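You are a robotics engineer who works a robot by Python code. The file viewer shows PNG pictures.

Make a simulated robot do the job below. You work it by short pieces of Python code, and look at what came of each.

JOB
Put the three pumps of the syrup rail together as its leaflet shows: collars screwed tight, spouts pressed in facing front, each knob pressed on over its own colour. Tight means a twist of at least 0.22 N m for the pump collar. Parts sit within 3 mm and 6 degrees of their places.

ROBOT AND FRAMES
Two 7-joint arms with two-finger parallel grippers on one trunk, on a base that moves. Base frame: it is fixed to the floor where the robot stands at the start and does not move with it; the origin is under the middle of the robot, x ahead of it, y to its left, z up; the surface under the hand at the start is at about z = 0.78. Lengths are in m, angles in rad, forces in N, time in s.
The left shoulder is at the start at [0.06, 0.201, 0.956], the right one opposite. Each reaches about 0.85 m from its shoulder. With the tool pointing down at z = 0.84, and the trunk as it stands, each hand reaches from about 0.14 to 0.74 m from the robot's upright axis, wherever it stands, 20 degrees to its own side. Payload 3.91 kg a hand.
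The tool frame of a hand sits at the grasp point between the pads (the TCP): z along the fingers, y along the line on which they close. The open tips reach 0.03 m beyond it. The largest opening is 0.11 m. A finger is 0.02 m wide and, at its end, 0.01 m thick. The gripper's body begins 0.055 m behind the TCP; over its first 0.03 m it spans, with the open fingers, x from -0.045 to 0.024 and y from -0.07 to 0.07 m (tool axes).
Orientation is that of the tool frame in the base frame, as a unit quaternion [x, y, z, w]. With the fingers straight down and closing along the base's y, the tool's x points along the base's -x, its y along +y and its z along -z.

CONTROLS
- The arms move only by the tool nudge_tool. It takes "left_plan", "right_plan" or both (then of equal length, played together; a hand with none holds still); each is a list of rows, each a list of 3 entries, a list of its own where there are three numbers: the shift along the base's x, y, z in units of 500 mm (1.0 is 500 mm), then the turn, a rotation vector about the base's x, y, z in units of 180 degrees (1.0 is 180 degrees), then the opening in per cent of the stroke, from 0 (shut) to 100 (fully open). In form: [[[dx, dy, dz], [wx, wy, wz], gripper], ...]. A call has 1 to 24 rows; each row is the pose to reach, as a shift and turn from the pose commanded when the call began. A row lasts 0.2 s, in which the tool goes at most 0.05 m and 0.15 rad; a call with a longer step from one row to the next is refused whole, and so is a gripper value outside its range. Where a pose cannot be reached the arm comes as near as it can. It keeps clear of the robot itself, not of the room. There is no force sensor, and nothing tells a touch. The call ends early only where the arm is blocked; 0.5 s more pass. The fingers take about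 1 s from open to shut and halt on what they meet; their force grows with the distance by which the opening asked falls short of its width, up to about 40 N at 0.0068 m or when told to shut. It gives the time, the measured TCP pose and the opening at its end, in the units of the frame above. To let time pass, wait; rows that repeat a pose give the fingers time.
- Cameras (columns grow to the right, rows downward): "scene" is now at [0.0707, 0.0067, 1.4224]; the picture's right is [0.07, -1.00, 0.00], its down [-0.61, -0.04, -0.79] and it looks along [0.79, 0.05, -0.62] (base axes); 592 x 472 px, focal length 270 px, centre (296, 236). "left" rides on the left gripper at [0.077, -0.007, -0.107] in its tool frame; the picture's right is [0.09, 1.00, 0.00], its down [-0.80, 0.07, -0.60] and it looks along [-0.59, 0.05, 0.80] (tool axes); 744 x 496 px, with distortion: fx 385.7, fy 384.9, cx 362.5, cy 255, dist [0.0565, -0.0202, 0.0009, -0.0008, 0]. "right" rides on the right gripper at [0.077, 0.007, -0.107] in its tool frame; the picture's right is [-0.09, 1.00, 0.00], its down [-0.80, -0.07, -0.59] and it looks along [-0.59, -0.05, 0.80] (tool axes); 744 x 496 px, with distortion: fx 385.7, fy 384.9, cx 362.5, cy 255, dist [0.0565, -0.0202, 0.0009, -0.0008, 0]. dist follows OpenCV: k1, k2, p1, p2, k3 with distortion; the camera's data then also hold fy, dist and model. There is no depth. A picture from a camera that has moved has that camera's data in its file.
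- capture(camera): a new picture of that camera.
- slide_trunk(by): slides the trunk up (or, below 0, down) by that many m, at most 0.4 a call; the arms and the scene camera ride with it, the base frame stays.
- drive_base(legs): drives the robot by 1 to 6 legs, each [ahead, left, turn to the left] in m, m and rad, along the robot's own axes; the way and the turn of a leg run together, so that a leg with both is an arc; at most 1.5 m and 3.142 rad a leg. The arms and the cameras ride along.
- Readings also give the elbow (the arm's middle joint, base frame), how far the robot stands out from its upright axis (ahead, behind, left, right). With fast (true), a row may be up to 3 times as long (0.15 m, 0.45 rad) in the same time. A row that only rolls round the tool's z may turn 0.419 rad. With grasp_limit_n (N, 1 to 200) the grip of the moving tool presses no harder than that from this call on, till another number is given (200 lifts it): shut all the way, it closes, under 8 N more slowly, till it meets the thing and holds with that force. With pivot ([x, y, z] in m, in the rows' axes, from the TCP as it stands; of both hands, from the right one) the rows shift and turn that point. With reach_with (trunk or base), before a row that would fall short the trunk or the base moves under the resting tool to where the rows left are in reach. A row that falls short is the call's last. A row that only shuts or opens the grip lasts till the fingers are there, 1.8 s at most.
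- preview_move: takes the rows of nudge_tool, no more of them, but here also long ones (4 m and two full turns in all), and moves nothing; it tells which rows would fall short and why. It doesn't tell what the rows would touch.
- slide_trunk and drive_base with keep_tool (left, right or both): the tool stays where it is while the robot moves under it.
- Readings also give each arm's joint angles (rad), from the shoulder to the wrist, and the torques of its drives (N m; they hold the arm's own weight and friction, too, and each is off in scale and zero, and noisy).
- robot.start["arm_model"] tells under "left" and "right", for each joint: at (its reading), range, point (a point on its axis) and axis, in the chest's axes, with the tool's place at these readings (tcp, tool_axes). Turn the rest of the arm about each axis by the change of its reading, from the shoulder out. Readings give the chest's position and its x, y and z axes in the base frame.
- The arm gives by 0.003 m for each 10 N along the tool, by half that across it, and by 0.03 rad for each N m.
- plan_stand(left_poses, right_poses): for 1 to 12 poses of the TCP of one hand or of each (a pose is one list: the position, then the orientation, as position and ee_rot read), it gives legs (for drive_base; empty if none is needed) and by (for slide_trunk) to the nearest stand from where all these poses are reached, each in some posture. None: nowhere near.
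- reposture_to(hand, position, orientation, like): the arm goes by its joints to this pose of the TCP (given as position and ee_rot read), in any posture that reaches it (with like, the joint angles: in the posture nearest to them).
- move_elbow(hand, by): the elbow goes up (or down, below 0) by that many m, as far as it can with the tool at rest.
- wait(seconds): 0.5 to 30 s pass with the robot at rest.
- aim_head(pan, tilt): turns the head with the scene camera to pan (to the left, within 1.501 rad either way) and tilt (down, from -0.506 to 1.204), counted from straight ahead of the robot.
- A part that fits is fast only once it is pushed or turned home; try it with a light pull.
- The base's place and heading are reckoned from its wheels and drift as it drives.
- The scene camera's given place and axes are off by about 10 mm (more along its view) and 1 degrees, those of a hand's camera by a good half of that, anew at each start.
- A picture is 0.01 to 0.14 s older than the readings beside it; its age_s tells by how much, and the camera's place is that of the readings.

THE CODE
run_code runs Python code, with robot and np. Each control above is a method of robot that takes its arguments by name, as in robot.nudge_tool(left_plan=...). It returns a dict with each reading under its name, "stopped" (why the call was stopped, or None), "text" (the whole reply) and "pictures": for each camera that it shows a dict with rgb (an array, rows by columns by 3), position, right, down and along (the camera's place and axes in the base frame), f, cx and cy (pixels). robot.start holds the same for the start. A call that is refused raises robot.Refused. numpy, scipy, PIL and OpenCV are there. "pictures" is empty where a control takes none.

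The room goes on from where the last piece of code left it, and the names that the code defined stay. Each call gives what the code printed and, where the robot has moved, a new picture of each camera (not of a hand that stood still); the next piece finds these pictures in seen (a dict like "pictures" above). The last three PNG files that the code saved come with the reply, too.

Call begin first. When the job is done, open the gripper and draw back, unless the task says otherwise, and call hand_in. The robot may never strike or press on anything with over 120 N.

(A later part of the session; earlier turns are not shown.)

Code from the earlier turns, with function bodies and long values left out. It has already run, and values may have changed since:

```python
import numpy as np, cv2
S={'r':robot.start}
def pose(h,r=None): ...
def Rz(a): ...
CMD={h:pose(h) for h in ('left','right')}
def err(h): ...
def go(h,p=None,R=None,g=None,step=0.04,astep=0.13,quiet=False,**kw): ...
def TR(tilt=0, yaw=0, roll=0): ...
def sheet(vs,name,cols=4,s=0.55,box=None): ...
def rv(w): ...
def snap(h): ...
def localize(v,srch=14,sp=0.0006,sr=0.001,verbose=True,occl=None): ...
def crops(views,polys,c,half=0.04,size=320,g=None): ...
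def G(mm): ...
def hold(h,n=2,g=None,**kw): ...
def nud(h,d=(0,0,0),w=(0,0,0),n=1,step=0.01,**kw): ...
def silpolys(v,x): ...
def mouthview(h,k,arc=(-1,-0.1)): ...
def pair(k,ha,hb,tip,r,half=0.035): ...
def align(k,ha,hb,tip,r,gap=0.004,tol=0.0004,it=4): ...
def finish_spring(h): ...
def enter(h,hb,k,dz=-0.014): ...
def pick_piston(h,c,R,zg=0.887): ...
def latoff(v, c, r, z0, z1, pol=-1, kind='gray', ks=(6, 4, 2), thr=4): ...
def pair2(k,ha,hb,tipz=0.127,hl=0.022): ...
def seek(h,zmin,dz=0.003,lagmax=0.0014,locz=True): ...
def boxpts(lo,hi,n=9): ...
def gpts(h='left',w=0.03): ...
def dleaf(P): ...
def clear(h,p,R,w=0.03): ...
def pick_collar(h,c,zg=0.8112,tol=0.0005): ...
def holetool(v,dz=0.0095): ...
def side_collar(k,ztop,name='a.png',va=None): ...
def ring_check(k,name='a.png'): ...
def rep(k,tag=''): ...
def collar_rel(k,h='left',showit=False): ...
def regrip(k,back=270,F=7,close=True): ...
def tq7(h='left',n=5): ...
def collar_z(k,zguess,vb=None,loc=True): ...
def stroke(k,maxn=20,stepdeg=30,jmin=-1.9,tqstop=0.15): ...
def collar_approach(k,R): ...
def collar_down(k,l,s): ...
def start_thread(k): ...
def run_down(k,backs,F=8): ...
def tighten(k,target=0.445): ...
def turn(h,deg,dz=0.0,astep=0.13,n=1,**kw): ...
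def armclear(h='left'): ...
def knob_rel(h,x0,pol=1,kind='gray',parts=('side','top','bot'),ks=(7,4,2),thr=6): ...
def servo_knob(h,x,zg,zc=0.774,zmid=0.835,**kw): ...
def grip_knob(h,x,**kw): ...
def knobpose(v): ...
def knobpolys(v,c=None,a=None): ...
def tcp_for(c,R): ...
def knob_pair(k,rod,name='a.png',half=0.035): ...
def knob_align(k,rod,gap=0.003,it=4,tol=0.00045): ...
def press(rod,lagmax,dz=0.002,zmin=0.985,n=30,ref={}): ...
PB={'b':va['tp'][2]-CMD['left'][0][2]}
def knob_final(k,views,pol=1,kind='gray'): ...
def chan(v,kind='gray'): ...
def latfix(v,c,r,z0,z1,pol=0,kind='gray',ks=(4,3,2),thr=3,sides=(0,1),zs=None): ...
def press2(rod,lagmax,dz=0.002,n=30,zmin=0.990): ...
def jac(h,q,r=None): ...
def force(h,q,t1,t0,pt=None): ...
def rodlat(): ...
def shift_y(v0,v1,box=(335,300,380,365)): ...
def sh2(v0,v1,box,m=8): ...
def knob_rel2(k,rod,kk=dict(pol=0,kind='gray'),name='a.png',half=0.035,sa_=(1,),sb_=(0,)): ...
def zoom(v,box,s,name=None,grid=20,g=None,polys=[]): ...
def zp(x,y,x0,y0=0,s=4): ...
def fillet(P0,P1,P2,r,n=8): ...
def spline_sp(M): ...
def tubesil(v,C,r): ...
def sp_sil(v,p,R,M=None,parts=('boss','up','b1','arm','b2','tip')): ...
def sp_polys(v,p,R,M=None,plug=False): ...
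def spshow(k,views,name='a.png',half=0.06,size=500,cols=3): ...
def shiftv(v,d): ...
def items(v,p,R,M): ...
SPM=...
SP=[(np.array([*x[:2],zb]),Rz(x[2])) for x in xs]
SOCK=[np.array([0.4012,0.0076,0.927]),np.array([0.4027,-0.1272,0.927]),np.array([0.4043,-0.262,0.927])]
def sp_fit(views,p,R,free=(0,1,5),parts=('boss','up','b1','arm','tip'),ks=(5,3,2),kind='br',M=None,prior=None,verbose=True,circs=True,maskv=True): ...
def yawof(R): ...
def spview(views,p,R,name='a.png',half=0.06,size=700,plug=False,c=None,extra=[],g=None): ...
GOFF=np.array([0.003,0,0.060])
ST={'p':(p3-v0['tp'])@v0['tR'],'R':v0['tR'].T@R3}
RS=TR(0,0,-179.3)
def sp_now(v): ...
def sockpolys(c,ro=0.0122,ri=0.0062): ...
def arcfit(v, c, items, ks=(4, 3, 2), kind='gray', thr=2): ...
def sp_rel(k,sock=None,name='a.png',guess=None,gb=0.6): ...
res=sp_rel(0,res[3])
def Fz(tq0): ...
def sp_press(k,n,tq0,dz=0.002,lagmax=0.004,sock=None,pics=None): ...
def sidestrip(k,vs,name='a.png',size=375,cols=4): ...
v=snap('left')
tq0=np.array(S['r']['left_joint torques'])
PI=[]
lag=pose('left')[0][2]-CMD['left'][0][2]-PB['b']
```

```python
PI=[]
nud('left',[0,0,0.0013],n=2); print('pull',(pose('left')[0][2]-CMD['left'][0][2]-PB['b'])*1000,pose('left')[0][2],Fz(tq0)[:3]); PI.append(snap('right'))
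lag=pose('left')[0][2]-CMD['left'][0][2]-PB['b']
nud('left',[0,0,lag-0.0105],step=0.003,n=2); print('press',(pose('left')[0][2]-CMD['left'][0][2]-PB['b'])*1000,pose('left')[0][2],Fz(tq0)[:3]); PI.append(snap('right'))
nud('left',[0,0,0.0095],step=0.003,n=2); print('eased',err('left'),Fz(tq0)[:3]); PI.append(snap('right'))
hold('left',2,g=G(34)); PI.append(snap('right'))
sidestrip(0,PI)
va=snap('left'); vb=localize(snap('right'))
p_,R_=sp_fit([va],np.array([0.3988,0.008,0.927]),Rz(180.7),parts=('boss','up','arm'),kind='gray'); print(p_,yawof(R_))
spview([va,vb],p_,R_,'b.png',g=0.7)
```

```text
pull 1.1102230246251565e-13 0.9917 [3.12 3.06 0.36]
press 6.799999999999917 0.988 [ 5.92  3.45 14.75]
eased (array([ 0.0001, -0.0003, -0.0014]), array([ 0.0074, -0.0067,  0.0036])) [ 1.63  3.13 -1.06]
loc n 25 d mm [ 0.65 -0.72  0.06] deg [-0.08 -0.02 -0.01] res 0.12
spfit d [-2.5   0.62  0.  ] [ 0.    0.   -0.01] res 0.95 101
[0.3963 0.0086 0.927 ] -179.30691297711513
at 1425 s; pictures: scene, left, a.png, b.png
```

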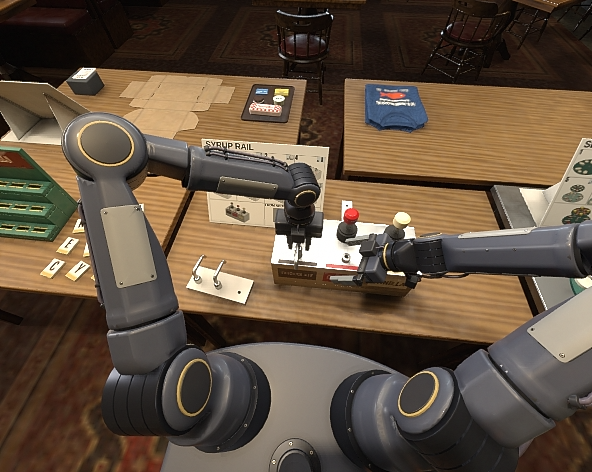

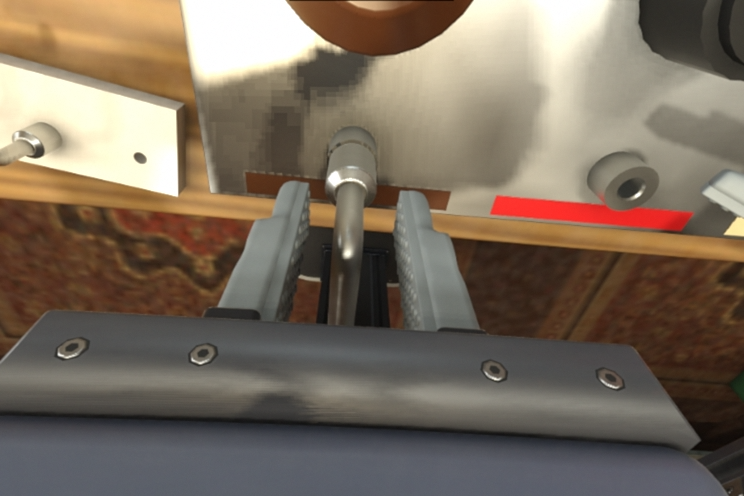

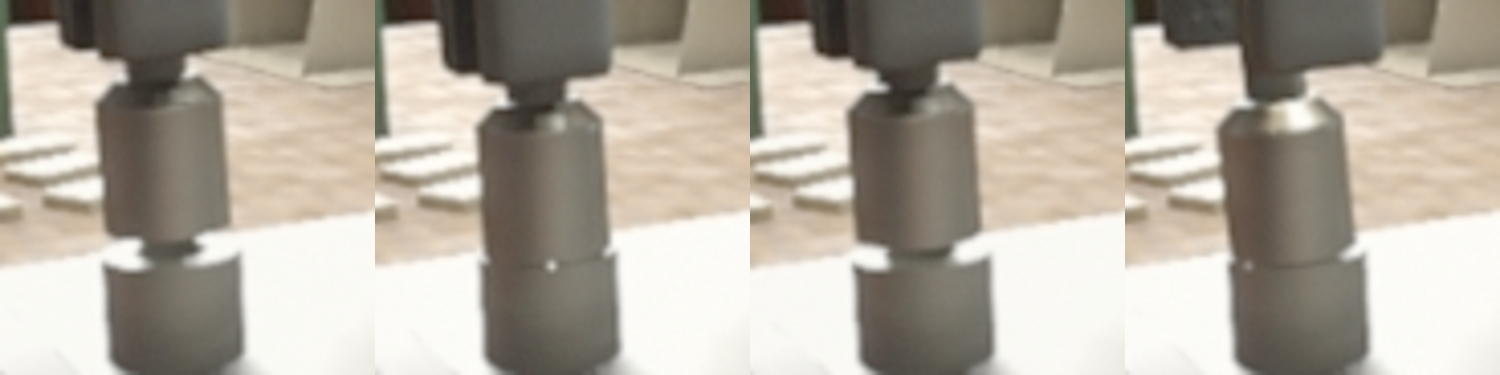

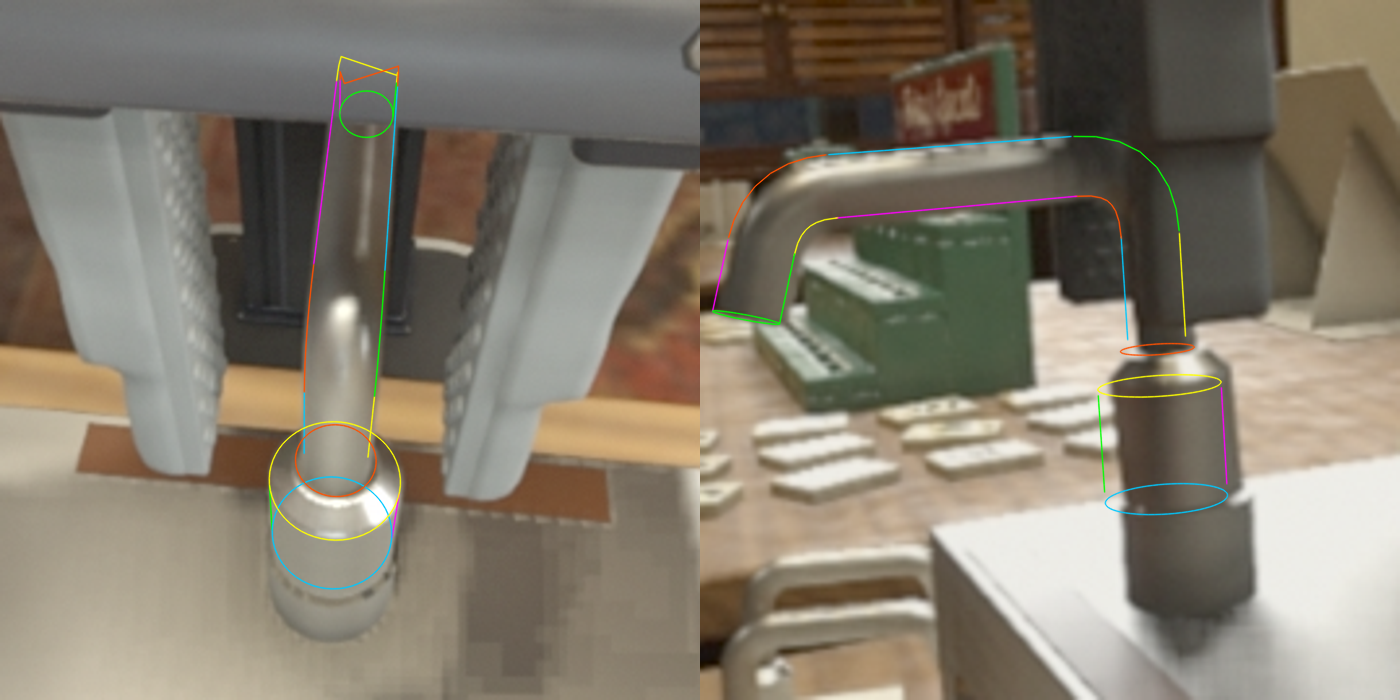

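```python
def lean(v,c,z0=0.929,z1=0.946,r=0.0109):
    o=[]
    for a,b in ((z0,(z0+z1)/2),((z0+z1)/2,z1),(0.913,0.925)):
        s,kp,rp,n=latoff(v,c,r if a>0.92 else 0.0116,a,b,pol=1,ks=(4,3,2),thr=3); o.append(kp@s)
    return (np.array(o[:2])-o[2])*1000, np.degrees((o[1]-o[0])/((z1-z0)/2))
for v in PI: print(lean(v,[0.3995,0.008]))
print(lean(vb,[0.3995,0.008]))
p_,R_=sp_fit([vb],np.array([0.3995,0.008,0.927]),Rz(180.7),free=(0,2,4),parts=('boss','arm','b2','tip'),kind='gray',circs=False); print(p_,np.degrees(R_[:2,2]))
spview([vb],p_,R_,'a.png',g=0.7,size=900)
```

```text
(array([0.2979, 0.4127]), np.float64(0.7732151055456148))
(array([ 0.0417, -0.0075]), np.float64(-0.3313157146553709))
(array([0.2426, 0.3469]), np.float64(0.703395090908391))
(array([0.6805, 1.1017]), np.float64(2.839119205401934))
(array([0.7062, 1.134 ]), np.float64(2.883613687312147))
spfit d [-0.4   0.    1.15] [ 0.   -2.33  0.  ] res 0.41 95
[0.3991 0.008  0.9281] [-2.3266  0.    ]
at 1425 s; pictures: a.png
```

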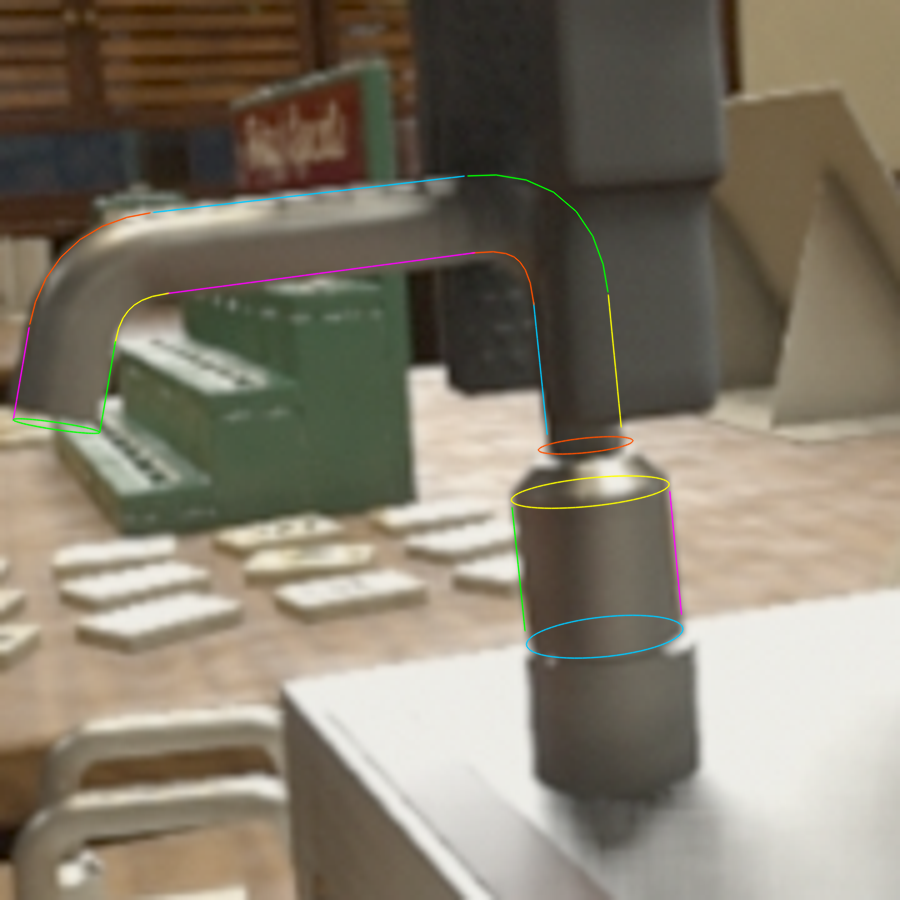

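```python
def pivot(c,w,d=(0,0,0),n=2):
    p,R=CMD['left']; Q=rv(np.radians(w)); c=np.asarray(c); return nud('left',c+Q@(p-c)-p+np.asarray(d),w,n=n,step=0.002)
piv=np.array([0.399,0.008,0.927])
pivot(piv,[0,-2.3,0],[0,0,-0.0025])
hold('left',2,g=0); print('w',S['r']['left_grip_width'])
pivot(piv,[0,2.5,0])
def bossz(v,c=np.array([0.3995,0.008])):
    # height of the spout from the arm's silhouettes in the side view
    p_,R_=sp_fit([v],np.array([*c,0.928]),Rz(180.7),free=(0,2,4),parts=('boss','arm','b2','tip'),kind='gray',circs=False,verbose=False,prior=np.array([.01]*3+[.1]*3),ks=(7,4,2))
    return round((p_[2]-0.927)*1000,1),round(np.degrees(R_[0,2]),1)
vb0=localize(snap('right'),verbose=False)
def rsnap():
    v=dict(vb0); v['rgb']=snap('right')['rgb']
    for k in [k for k in v if k not in snap_keys]: v.pop(k)
    return v
print(vb0.keys())
```

```text
w 0.01
dict_keys(['position', 'right', 'down', 'along', 'f', 'cx', 'cy', 'fy', 'dist', 'model', 'age_s', 'rgb', 'tp', 'tR', 'cmd', 'h', 'q', 'n'])
at 1428 s; pictures: scene, left
```

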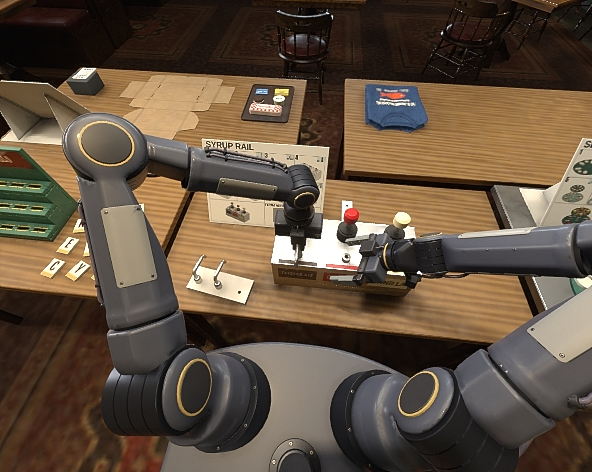

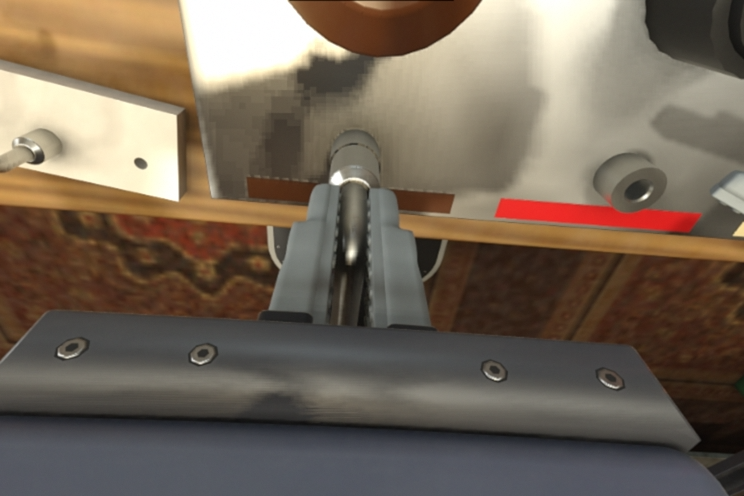

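```python
def rsnap():
    v=dict(vb0); v['rgb']=snap('right')['rgb']; return v
def stepz(dz,n=1,c=np.array([0.3995,0.008]),tag=''):
    for i in range(n):
        nud('left',[0,0,dz],step=0.003,n=2)
        print(tag,'cmd z %.4f'%CMD['left'][0][2],'read %.4f'%pose('left')[0][2],'spout z,lean',bossz(rsnap(),c),'F',Fz(tq0)[:3])
print('cmd',CMD['left'][0],bossz(rsnap()),Fz(tq0))
stepz(-0.001,2,tag='dn')
stepz(0.0007,7,tag='up')
```

```text
cmd [0.3971 0.0071 0.9903] (np.float64(0.4), np.float64(0.1)) [-0.68  3.92 -0.31 -0.2   0.01 -0.4 ]
dn cmd z 0.9893 read 0.9886 spout z,lean (np.float64(0.3), np.float64(-1.3)) F [-2.08  4.45  2.3 ]
dn cmd z 0.9883 read 0.9886 spout z,lean (np.float64(0.5), np.float64(-1.4)) F [-3.37  5.74  6.02]
up cmd z 0.9890 read 0.9886 spout z,lean (np.float64(0.4), np.float64(-0.4)) F [-1.06  3.68  5.22]
up cmd z 0.9897 read 0.9886 spout z,lean (np.float64(0.2), np.float64(-1.3)) F [-4.35  5.96  2.61]
up cmd z 0.9904 read 0.9886 spout z,lean (np.float64(0.2), np.float64(-1.1)) F [ 0.29  3.72 -3.23]
up cmd z 0.9911 read 0.9886 spout z,lean (np.float64(0.2), np.float64(-1.4)) F [-0.43  3.49 -2.67]
up cmd z 0.9918 read 0.9902 spout z,lean (np.float64(2.3), np.float64(-0.6)) F [-1.93  4.72 -0.07]
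up cmd z 0.9925 read 0.9915 spout z,lean (np.float64(3.7), np.float64(-1.4)) F [-0.26  1.48 -0.38]
up cmd z 0.9932 read 0.9920 spout z,lean (np.float64(4.4), np.float64(-1.6)) F [-1.54  2.75 -0.01]
at 1435 s; pictures: scene, left
```

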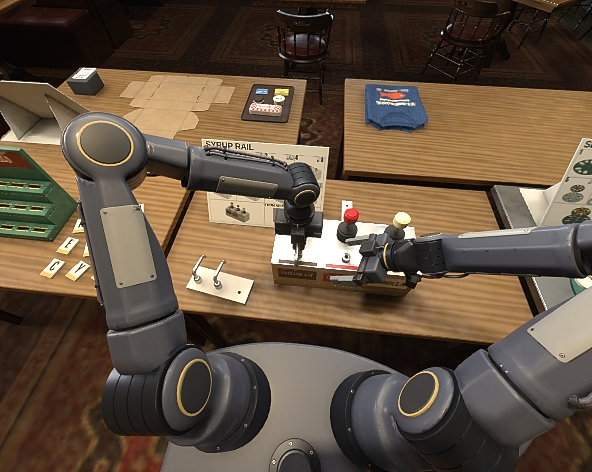

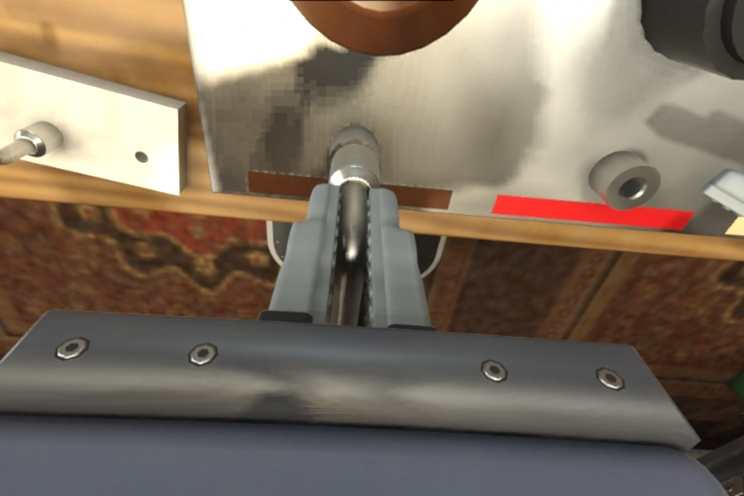

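```python
nud('left',[0,0.0007,0],[0,0.8,0],n=2); print(Fz(tq0),bossz(rsnap()))
pivot(piv,[0,0,0],[0.0003,0,0])
stepz(-0.002,2,tag='dn')
z0=0.9893
stepz(-0.003,4,tag='press')
```

```text
[ 2.76  1.41  0.12 -0.38  0.13 -0.1 ] (np.float64(4.7), np.float64(-1.5))
dn cmd z 0.9912 read 0.9914 spout z,lean (np.float64(3.1), np.float64(-0.5)) F [0.07 1.44 0.45]
dn cmd z 0.9892 read 0.9890 spout z,lean (np.float64(0.5), np.float64(-0.2)) F [-3.35  5.32 -0.1 ]
press cmd z 0.9862 read 0.9889 spout z,lean (np.float64(0.4), np.float64(0.3)) F [-4.39  3.71  7.16]
press cmd z 0.9832 read 0.9889 spout z,lean (np.float64(0.6), np.float64(-0.0)) F [-5.59  7.27 14.55]
press cmd z 0.9802 read 0.9889 spout z,lean (np.float64(0.5), np.float64(-0.8)) F [-4.74  6.51 22.14]
press cmd z 0.9772 read 0.9889 spout z,lean (np.float64(0.6), np.float64(-1.1)) F [-1.38  7.01 28.4 ]
at 1441 s; pictures: scene, left
```

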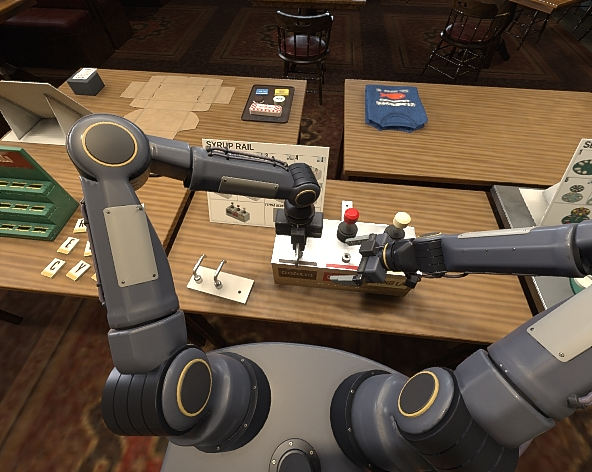

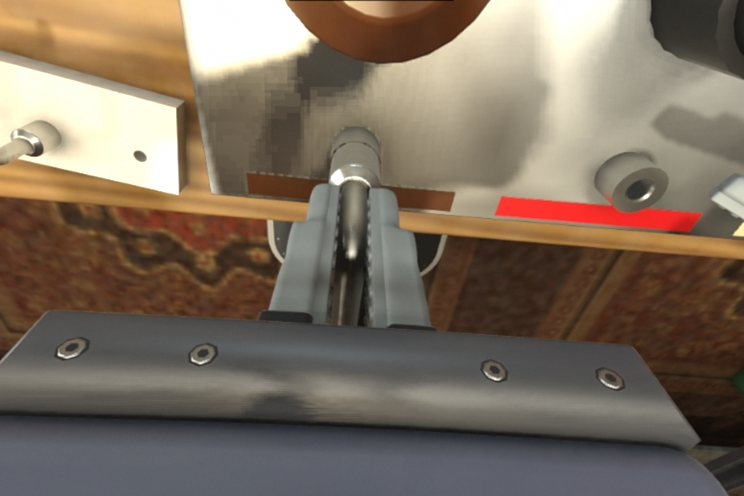

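```python
stepz(-0.0015,1,tag='press')
stepz(0.0042,3,tag='ease')
hold('left',2,g=G(34))
robot.wait(seconds=1.0)
v=rsnap(); print(bossz(v),lean(v,[0.3995,0.008]))
p_,R_=sp_fit([v],np.array([0.3995,0.008,0.927]),Rz(180.7),free=(0,2,4),parts=('boss','arm','b2','tip'),kind='gray',circs=False); print(p_,np.degrees(R_[:2,2]))
spview([v],p_,R_,'a.png',g=0.7,size=900)
```

```text
press cmd z 0.9757 read 0.9889 spout z,lean (np.float64(0.2), np.float64(0.4)) F [-1.59  6.73 33.19]
ease cmd z 0.9799 read 0.9889 spout z,lean (np.float64(-0.1), np.float64(-1.0)) F [-1.54  6.42 24.47]
ease cmd z 0.9841 read 0.9889 spout z,lean (np.float64(0.2), np.float64(0.1)) F [-4.46  8.62 14.99]
ease cmd z 0.9883 read 0.9889 spout z,lean (np.float64(0.1), np.float64(0.3)) F [-3.91  7.88  4.67]
(np.float64(0.4), np.float64(0.1)) (array([0.04  , 0.0333]), np.float64(-0.045493534080060266))
spfit d [-0.27  0.    0.32] [0.   0.65 0.  ] res 0.59 100
[0.3992 0.008  0.9273] [0.648 0.   ]
at 1446 s; pictures: scene, left, a.png
```

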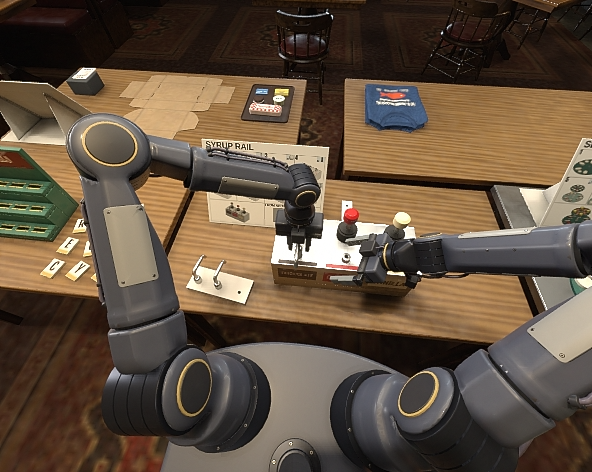

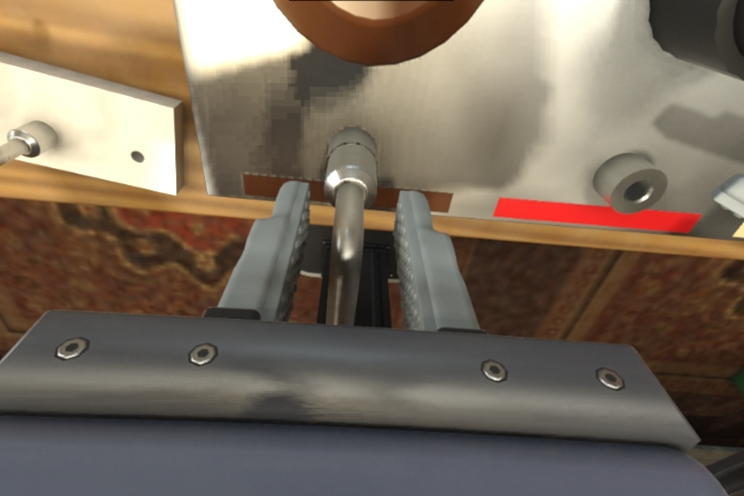

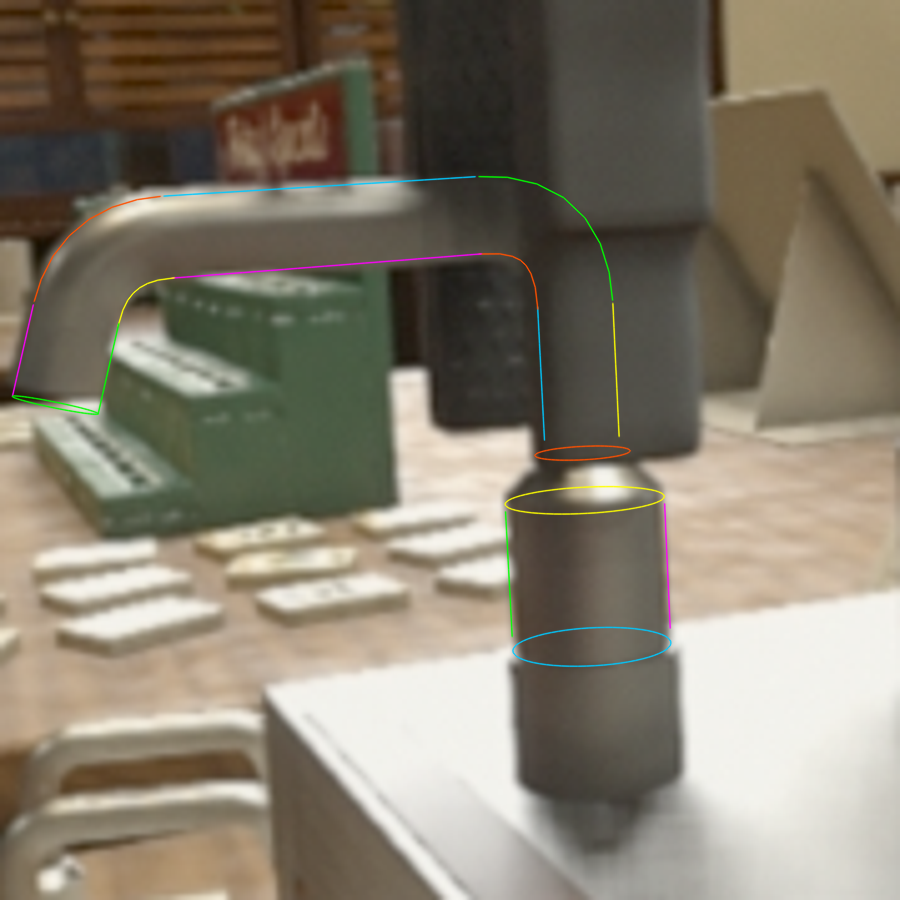

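```python
nud('left',[0,0,0.015],step=0.006,n=0); nud('left',[0,0,0.035],step=0.015,n=1)
va=snap('left')
p_,R_=sp_fit([va],np.array([0.399,0.008,0.927]),Rz(180.7),parts=('boss','up','b1','arm'),kind='gray'); print(p_,yawof(R_))
spview([va],p_,R_,'a.png',g=0.7,half=0.07,size=900,extra=[np.array([[0.399,0.008,0.986]])+np.linspace(0,0.09,5)[:,None]*Rz(180.7)[:,0]])
go('left',[0.39,0.03,1.10],quiet=True)
go('left',[0.36,0.10,1.10],TR(0,0,-179),quiet=True)
go('left',None,TR(0,0,-95),quiet=True); go('left',[0.35,0.2,1.08],TR(0,0,-9))
```

```text
spfit d [-1.66  0.79  0.  ] [ 0.    0.   -0.63] res 0.67 121
[0.3973 0.0088 0.927 ] -179.9337511165431
left p [0.3484 0.2003 1.0784] err mm [-1.6  0.3 -1.6] deg [ 0.2 -0.4  0.3] w 0.034 q [0.274, 0.229, 0.377, 2.007, -0.518, 1.014, 0.232] tq [-2.71, -8.75, 2.48, -5.64, -0.11, -0.1, -0.03]
at 1456 s; pictures: scene, left, a.png
```

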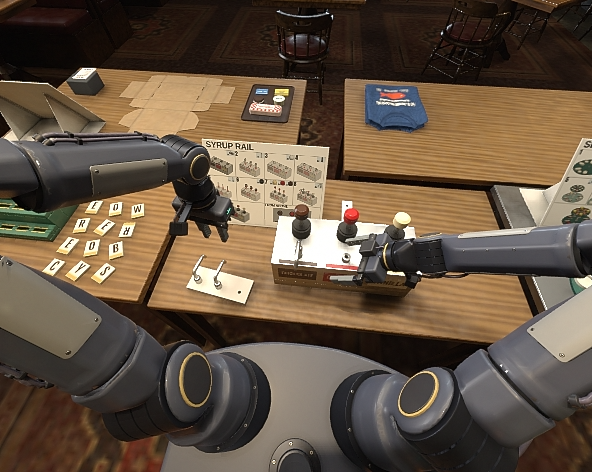

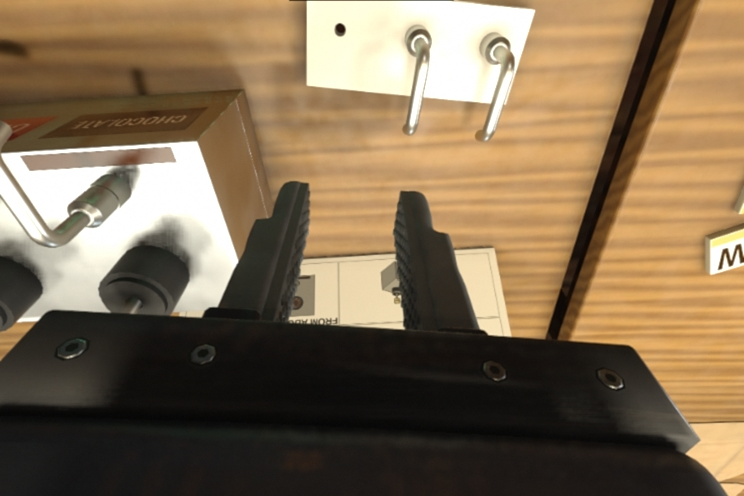

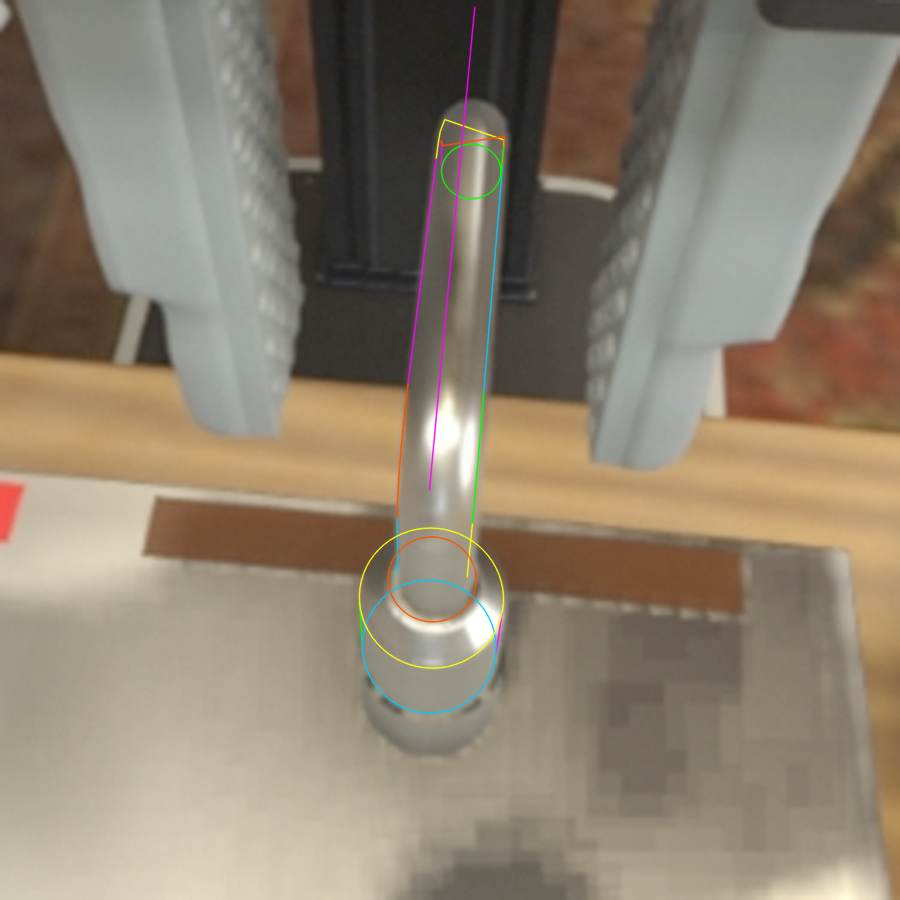

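```python
go('right',[0.355,-0.16,1.0],TR(47,72),step=0.02,quiet=True)
go('right',[0.3615,-0.26,1.0],TR(47,72),step=0.03,quiet=True)
go('right',[0.3615,-0.26,0.985],TR(47,72),step=0.02)
def sp_approach(k):
    p,R=SP[k]
    go('left',[p[0]+0.01,p[1],1.0],TR(0,0,yawof(R)),g=G(36),quiet=True)
    go('left',p+R@GOFF+[0,0,0.052],TR(0,0,yawof(R)))
    v=snap('left'); p1,R1=sp_fit([v],p,R)
    d=p1+R1@GOFF-v['tp']; print('grasp pt in tool',(d@v['tR']*1000).round(1),'yaw',yawof(R1),yawof(-v['tR']))
    assert np.linalg.norm(d[:2])<0.006
    nud('left',d,[0,0,yawof(R1)-yawof(-v['tR'])],step=0.012,n=1)
    v=snap('left'); p2,R2=sp_fit([v],p1,R1); d=p2+R2@GOFF-v['tp']
    print('grasp pt in tool',(d@v['tR']*1000).round(1),'yaw',yawof(R2),yawof(-v['tR']),'tilt',np.degrees(v['tR'][:2,2]).round(2))
    spview([v],p2,R2); return p2,R2,d
p2,R2,d=sp_approach(1)
```

```text
right p [ 0.3628 -0.2603  0.9836] err mm [ 1.3 -0.3 -1.4] deg [-0.1 -0.1 -0.1] w 0.1096 q [0.787, 0.508, 0.312, 2.077, 0.588, 0.663, -2.29] tq [-5.18, -10.03, 2.99, -1.8, 0.27, 0.6, 0.01]
left p [0.3341 0.2527 0.8936] err mm [ 0.2 -1.   1.6] deg [-0.  -0.  -0.1] w 0.0361 q [0.368, 0.635, 0.077, 2.11, -0.956, 0.469, 0.407] tq [-4.37, -11.77, 2.2, -1.92, -0.08, -0.11, 0.06]
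spfit d [-0.61  0.41  0.  ] [0.   0.   0.13] res 0.37 89
grasp pt in tool [-0.9  1.2 53. ] yaw -8.697655546178966 -8.873790623368313
spfit d [0.05 1.08 0.  ] [0. 0. 0.] res 0.39 54
grasp pt in tool [-0.4  1.2 -3.7] yaw -8.693803246048514 -8.9201587345871 tilt [ 0.02 -0.06]
at 1462 s; pictures: scene, right, left, a.png
```

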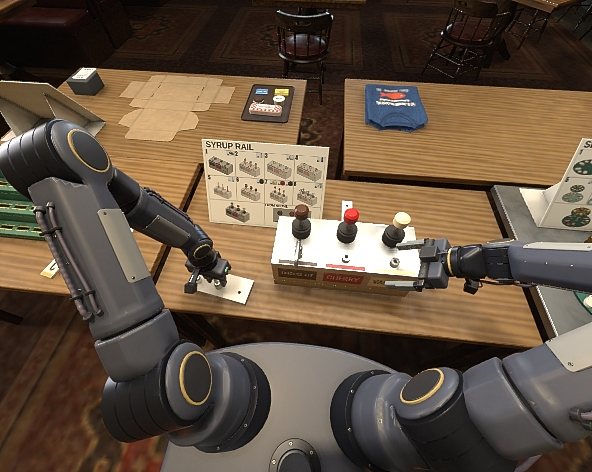

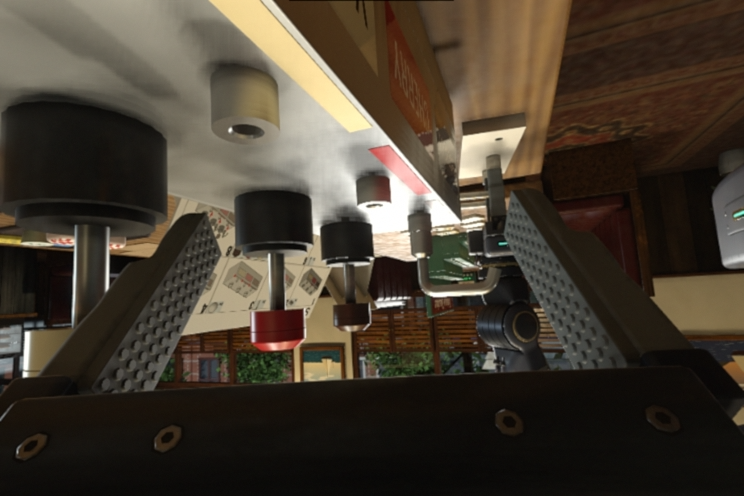

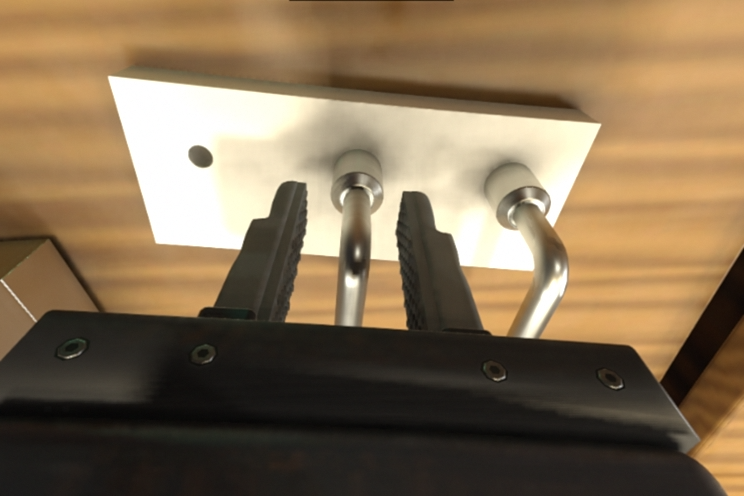

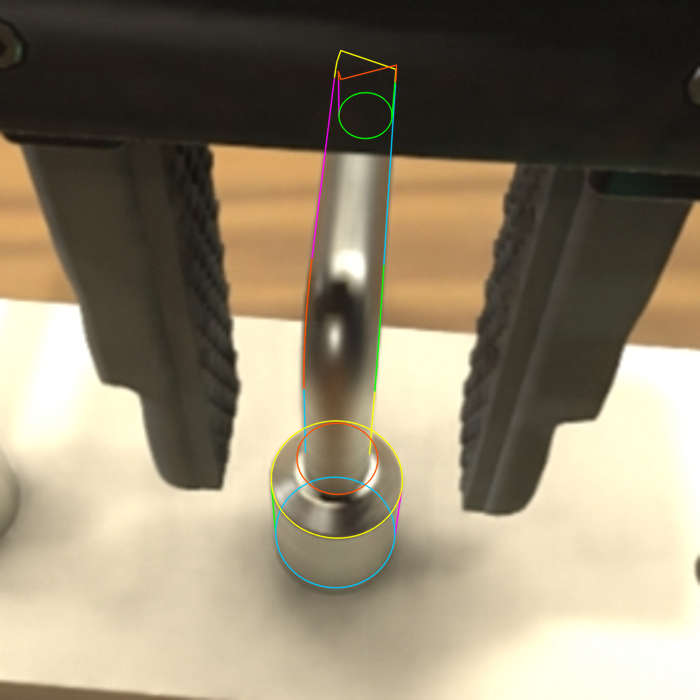

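```python
def sp_grab(p2,R2,d):
    global ST,tq0
    nud('left',d,step=0.003,n=2)
    v=snap('left'); p2,R2=sp_fit([v],p2,R2); d=p2+R2@GOFF-v['tp']; print('grasp pt in tool',(d@v['tR']*1000).round(1))
    if abs((d@v['tR'])[1])>0.0006: nud('left',v['tR'][:,1]*(d@v['tR'])[1],n=2)
    assert abs(d[2])<0.003
    hold('left',2,g=0,grasp_limit_n=40); print('w',S['r']['left_grip_width'])
    v0=snap('left'); tq0=np.array(S['r']['left_joint torques'])
    p3,R3=sp_fit([v0],p2,R2,parts=('boss','arm'))
    ST={'p':(p3-v0['tp'])@v0['tR'],'R':v0['tR'].T@R3}; print('spout in tool',(ST['p']*1000).round(1),ST['R'].round(3))
    nud('left',[0,0,0.005],step=0.002,n=1); print(err('left')[0],Fz(tq0)[:3])
    nud('left',[0,0,0.008],step=0.003,n=1); f=Fz(tq0); print(err('left')[0],f[:3]); assert f[2]>-6
    nud('left',[0,0,0.012],step=0.004,n=0); nud('left',[0,0,0.03],step=0.015,n=1)
sp_grab(p2,R2,d*[1,1,0.9])
```

```text
spfit d [-0.18 -0.05  0.  ] [0.   0.   0.19] res 0.41 60
grasp pt in tool [-0.  -1.1  1.6]
w 0.01
spfit d [ 0.69 -1.41  0.  ] [0.   0.   4.28] res 0.39 45
spout in tool [ 3.4 -0.1 62.6] [[-0.997  0.073 -0.008]
 [ 0.073  0.997  0.002]
 [ 0.008  0.001 -1.   ]]
[-0.0006 -0.0004 -0.0012] [ 1.06  1.98 -1.28]
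[ 0.0003 -0.0001 -0.0001] [-2.98 -1.61 -2.26]
at 1469 s; pictures: scene, left
```

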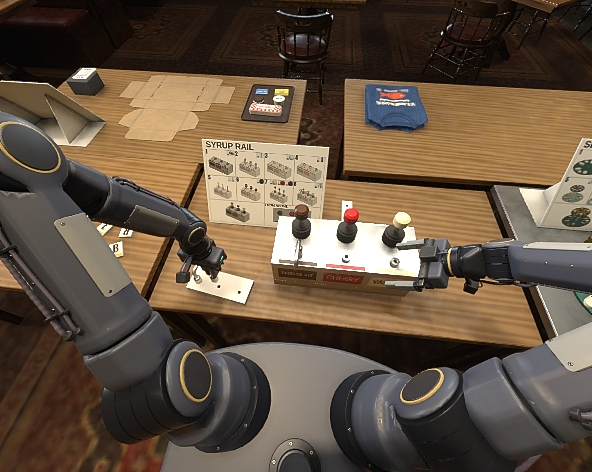

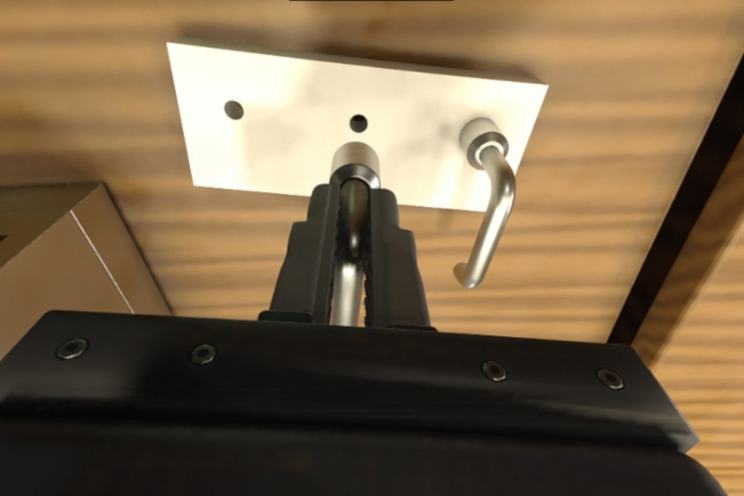

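```python
ST['R']=ST['R']@Rz(-4.28); print(ST['R'].round(3))
SOCK=[np.array([0.399,0.008,0.927]),np.array([0.4006,-0.1268,0.927]),np.array([0.4022,-0.2616,0.927])]
def sp_carry(k):
    go('left',[0.34,0.22,1.06],quiet=True)
    go('left',[0.36,0.12,1.12],quiet=True)
    go('left',None,TR(0,0,-95),quiet=True)
    go('left',None,RS)
    go('left',SOCK[k]-RS@ST['p']+[0,0,0.13],RS)
    e,w=err('left'); assert np.linalg.norm(e)<0.007
    go('left',SOCK[k]-RS@ST['p']+[0,0,0.04],RS,step=0.02)
sp_carry(1)
res=sp_rel(1)
```

```text
[[-1.    -0.001 -0.008]
 [-0.001  1.     0.002]
 [ 0.008  0.002 -1.   ]]
left p [0.3592 0.1204 1.1179] err mm [-0.8  0.4 -2.1] deg [0.  0.4 0. ] w 0.01 q [0.473, 0.422, 0.984, 1.895, -0.688, 1.283, -2.34] tq [-3.53, -9.27, 4.39, -5.83, -0.08, 0.04, -0.03]
left p [ 0.3955 -0.1275  1.1179] err mm [-1.7 -0.6 -1.7] deg [0.  0.4 0.1] w 0.01 q [-0.271, 0.955, 0.843, 1.374, -0.855, 1.47, -1.895] tq [-5.03, -14.43, 5.08, -4.88, -0.04, -0.06, -0.02]
left p [ 0.3948 -0.1267  1.0279] err mm [-2.4  0.2 -1.7] deg [0.2 0.4 0.1] w 0.01 q [-0.239, 1.059, 0.754, 1.489, -0.946, 1.274, -1.834] tq [-5.39, -15.2, 5.14, -3.66, -0.05, -0.12, 0.0]
lat own 0.63 side 0.58 off [-0.83 -0.67] own-only [-3.27 -0.8 ] gap 23.1 dia 9.9 23.6 [(14, -1.28), (24, 0.17)] [(22, 0.49), (30, -0.08)] [30, 30] [30, 30] yaw -179.2 tilt [-0.1 -0.3]
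at 1481 s; pictures: scene, left, a.png
```

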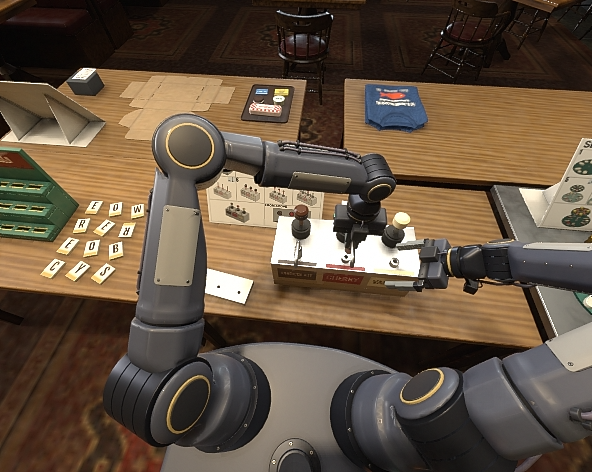

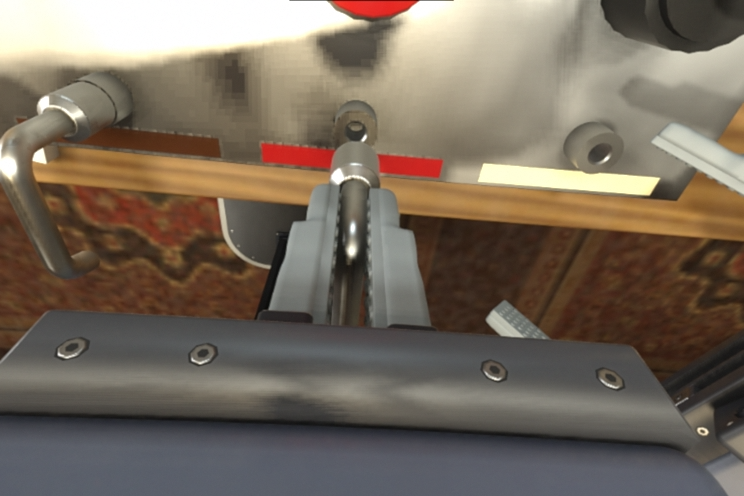

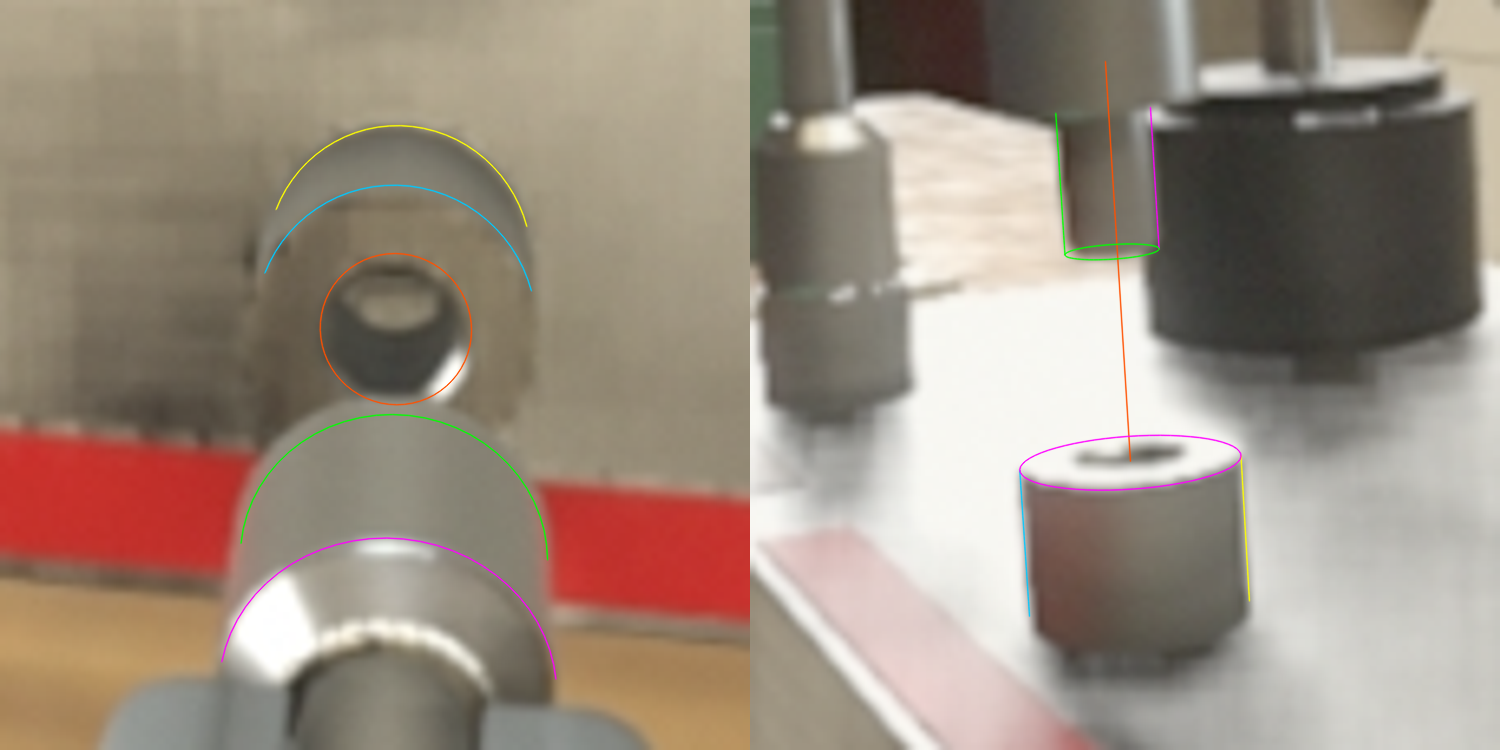

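```python
nud('left',[0.0008,0.0005,-0.0185],step=0.006,n=2)
res=sp_rel(1,res[3])
```

```text
lat own -1.64 side 0.05 off [0.49 1.67] own-only [-2.03  1.55] gap 5.3 dia 9.7 23.6 [(16, -1.38), (27, 0.15)] [(21, 0.25), (28, -0.1)] [30, 28] [30, 30] yaw -179.3 tilt [-0.2 -0.3]
at 1482 s; pictures: scene, left, a.png
```

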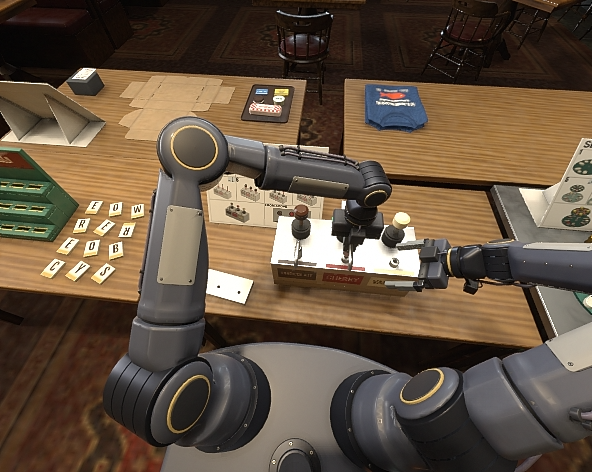

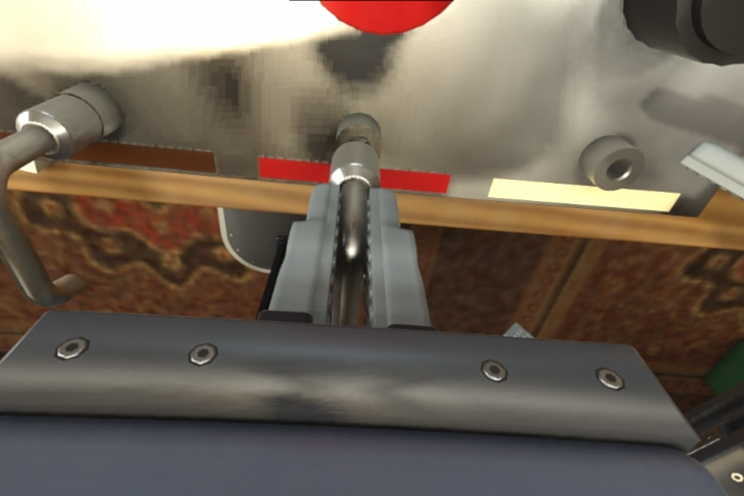

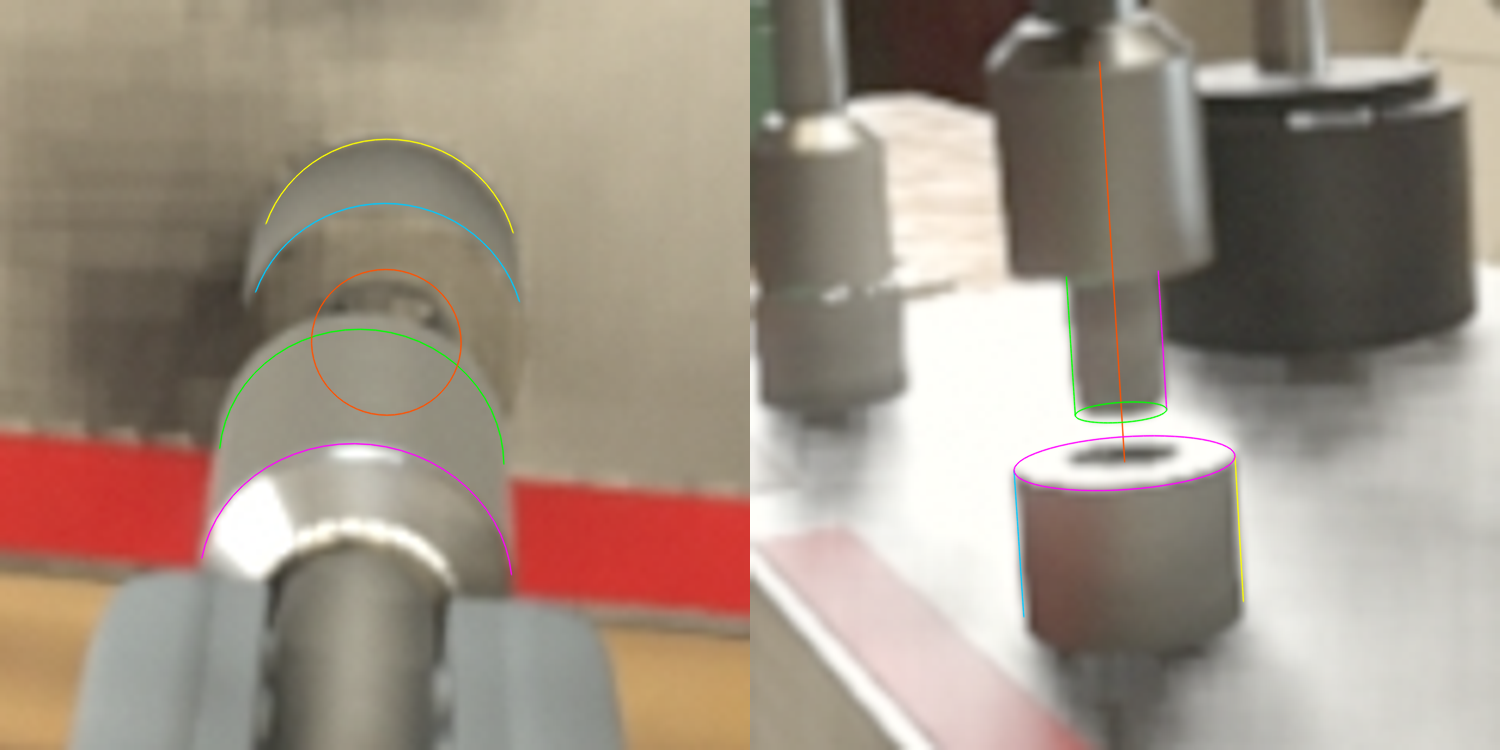

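```python
nud('left',[-0.0003,-0.0013,-0.0015],n=2)
res=sp_rel(1,res[3])
```

```text
lat own 0.18 side -0.71 off [ 0.7  -0.15] own-only [-1.85 -0.27] gap 4.2 dia 9.7 23.5 [(12, -0.98), (25, 0.01)] [(21, 0.08), (28, -0.05)] [30, 28] [30, 30] yaw -179.2 tilt [-0.1 -0.3]
at 1483 s; pictures: scene, a.png
```

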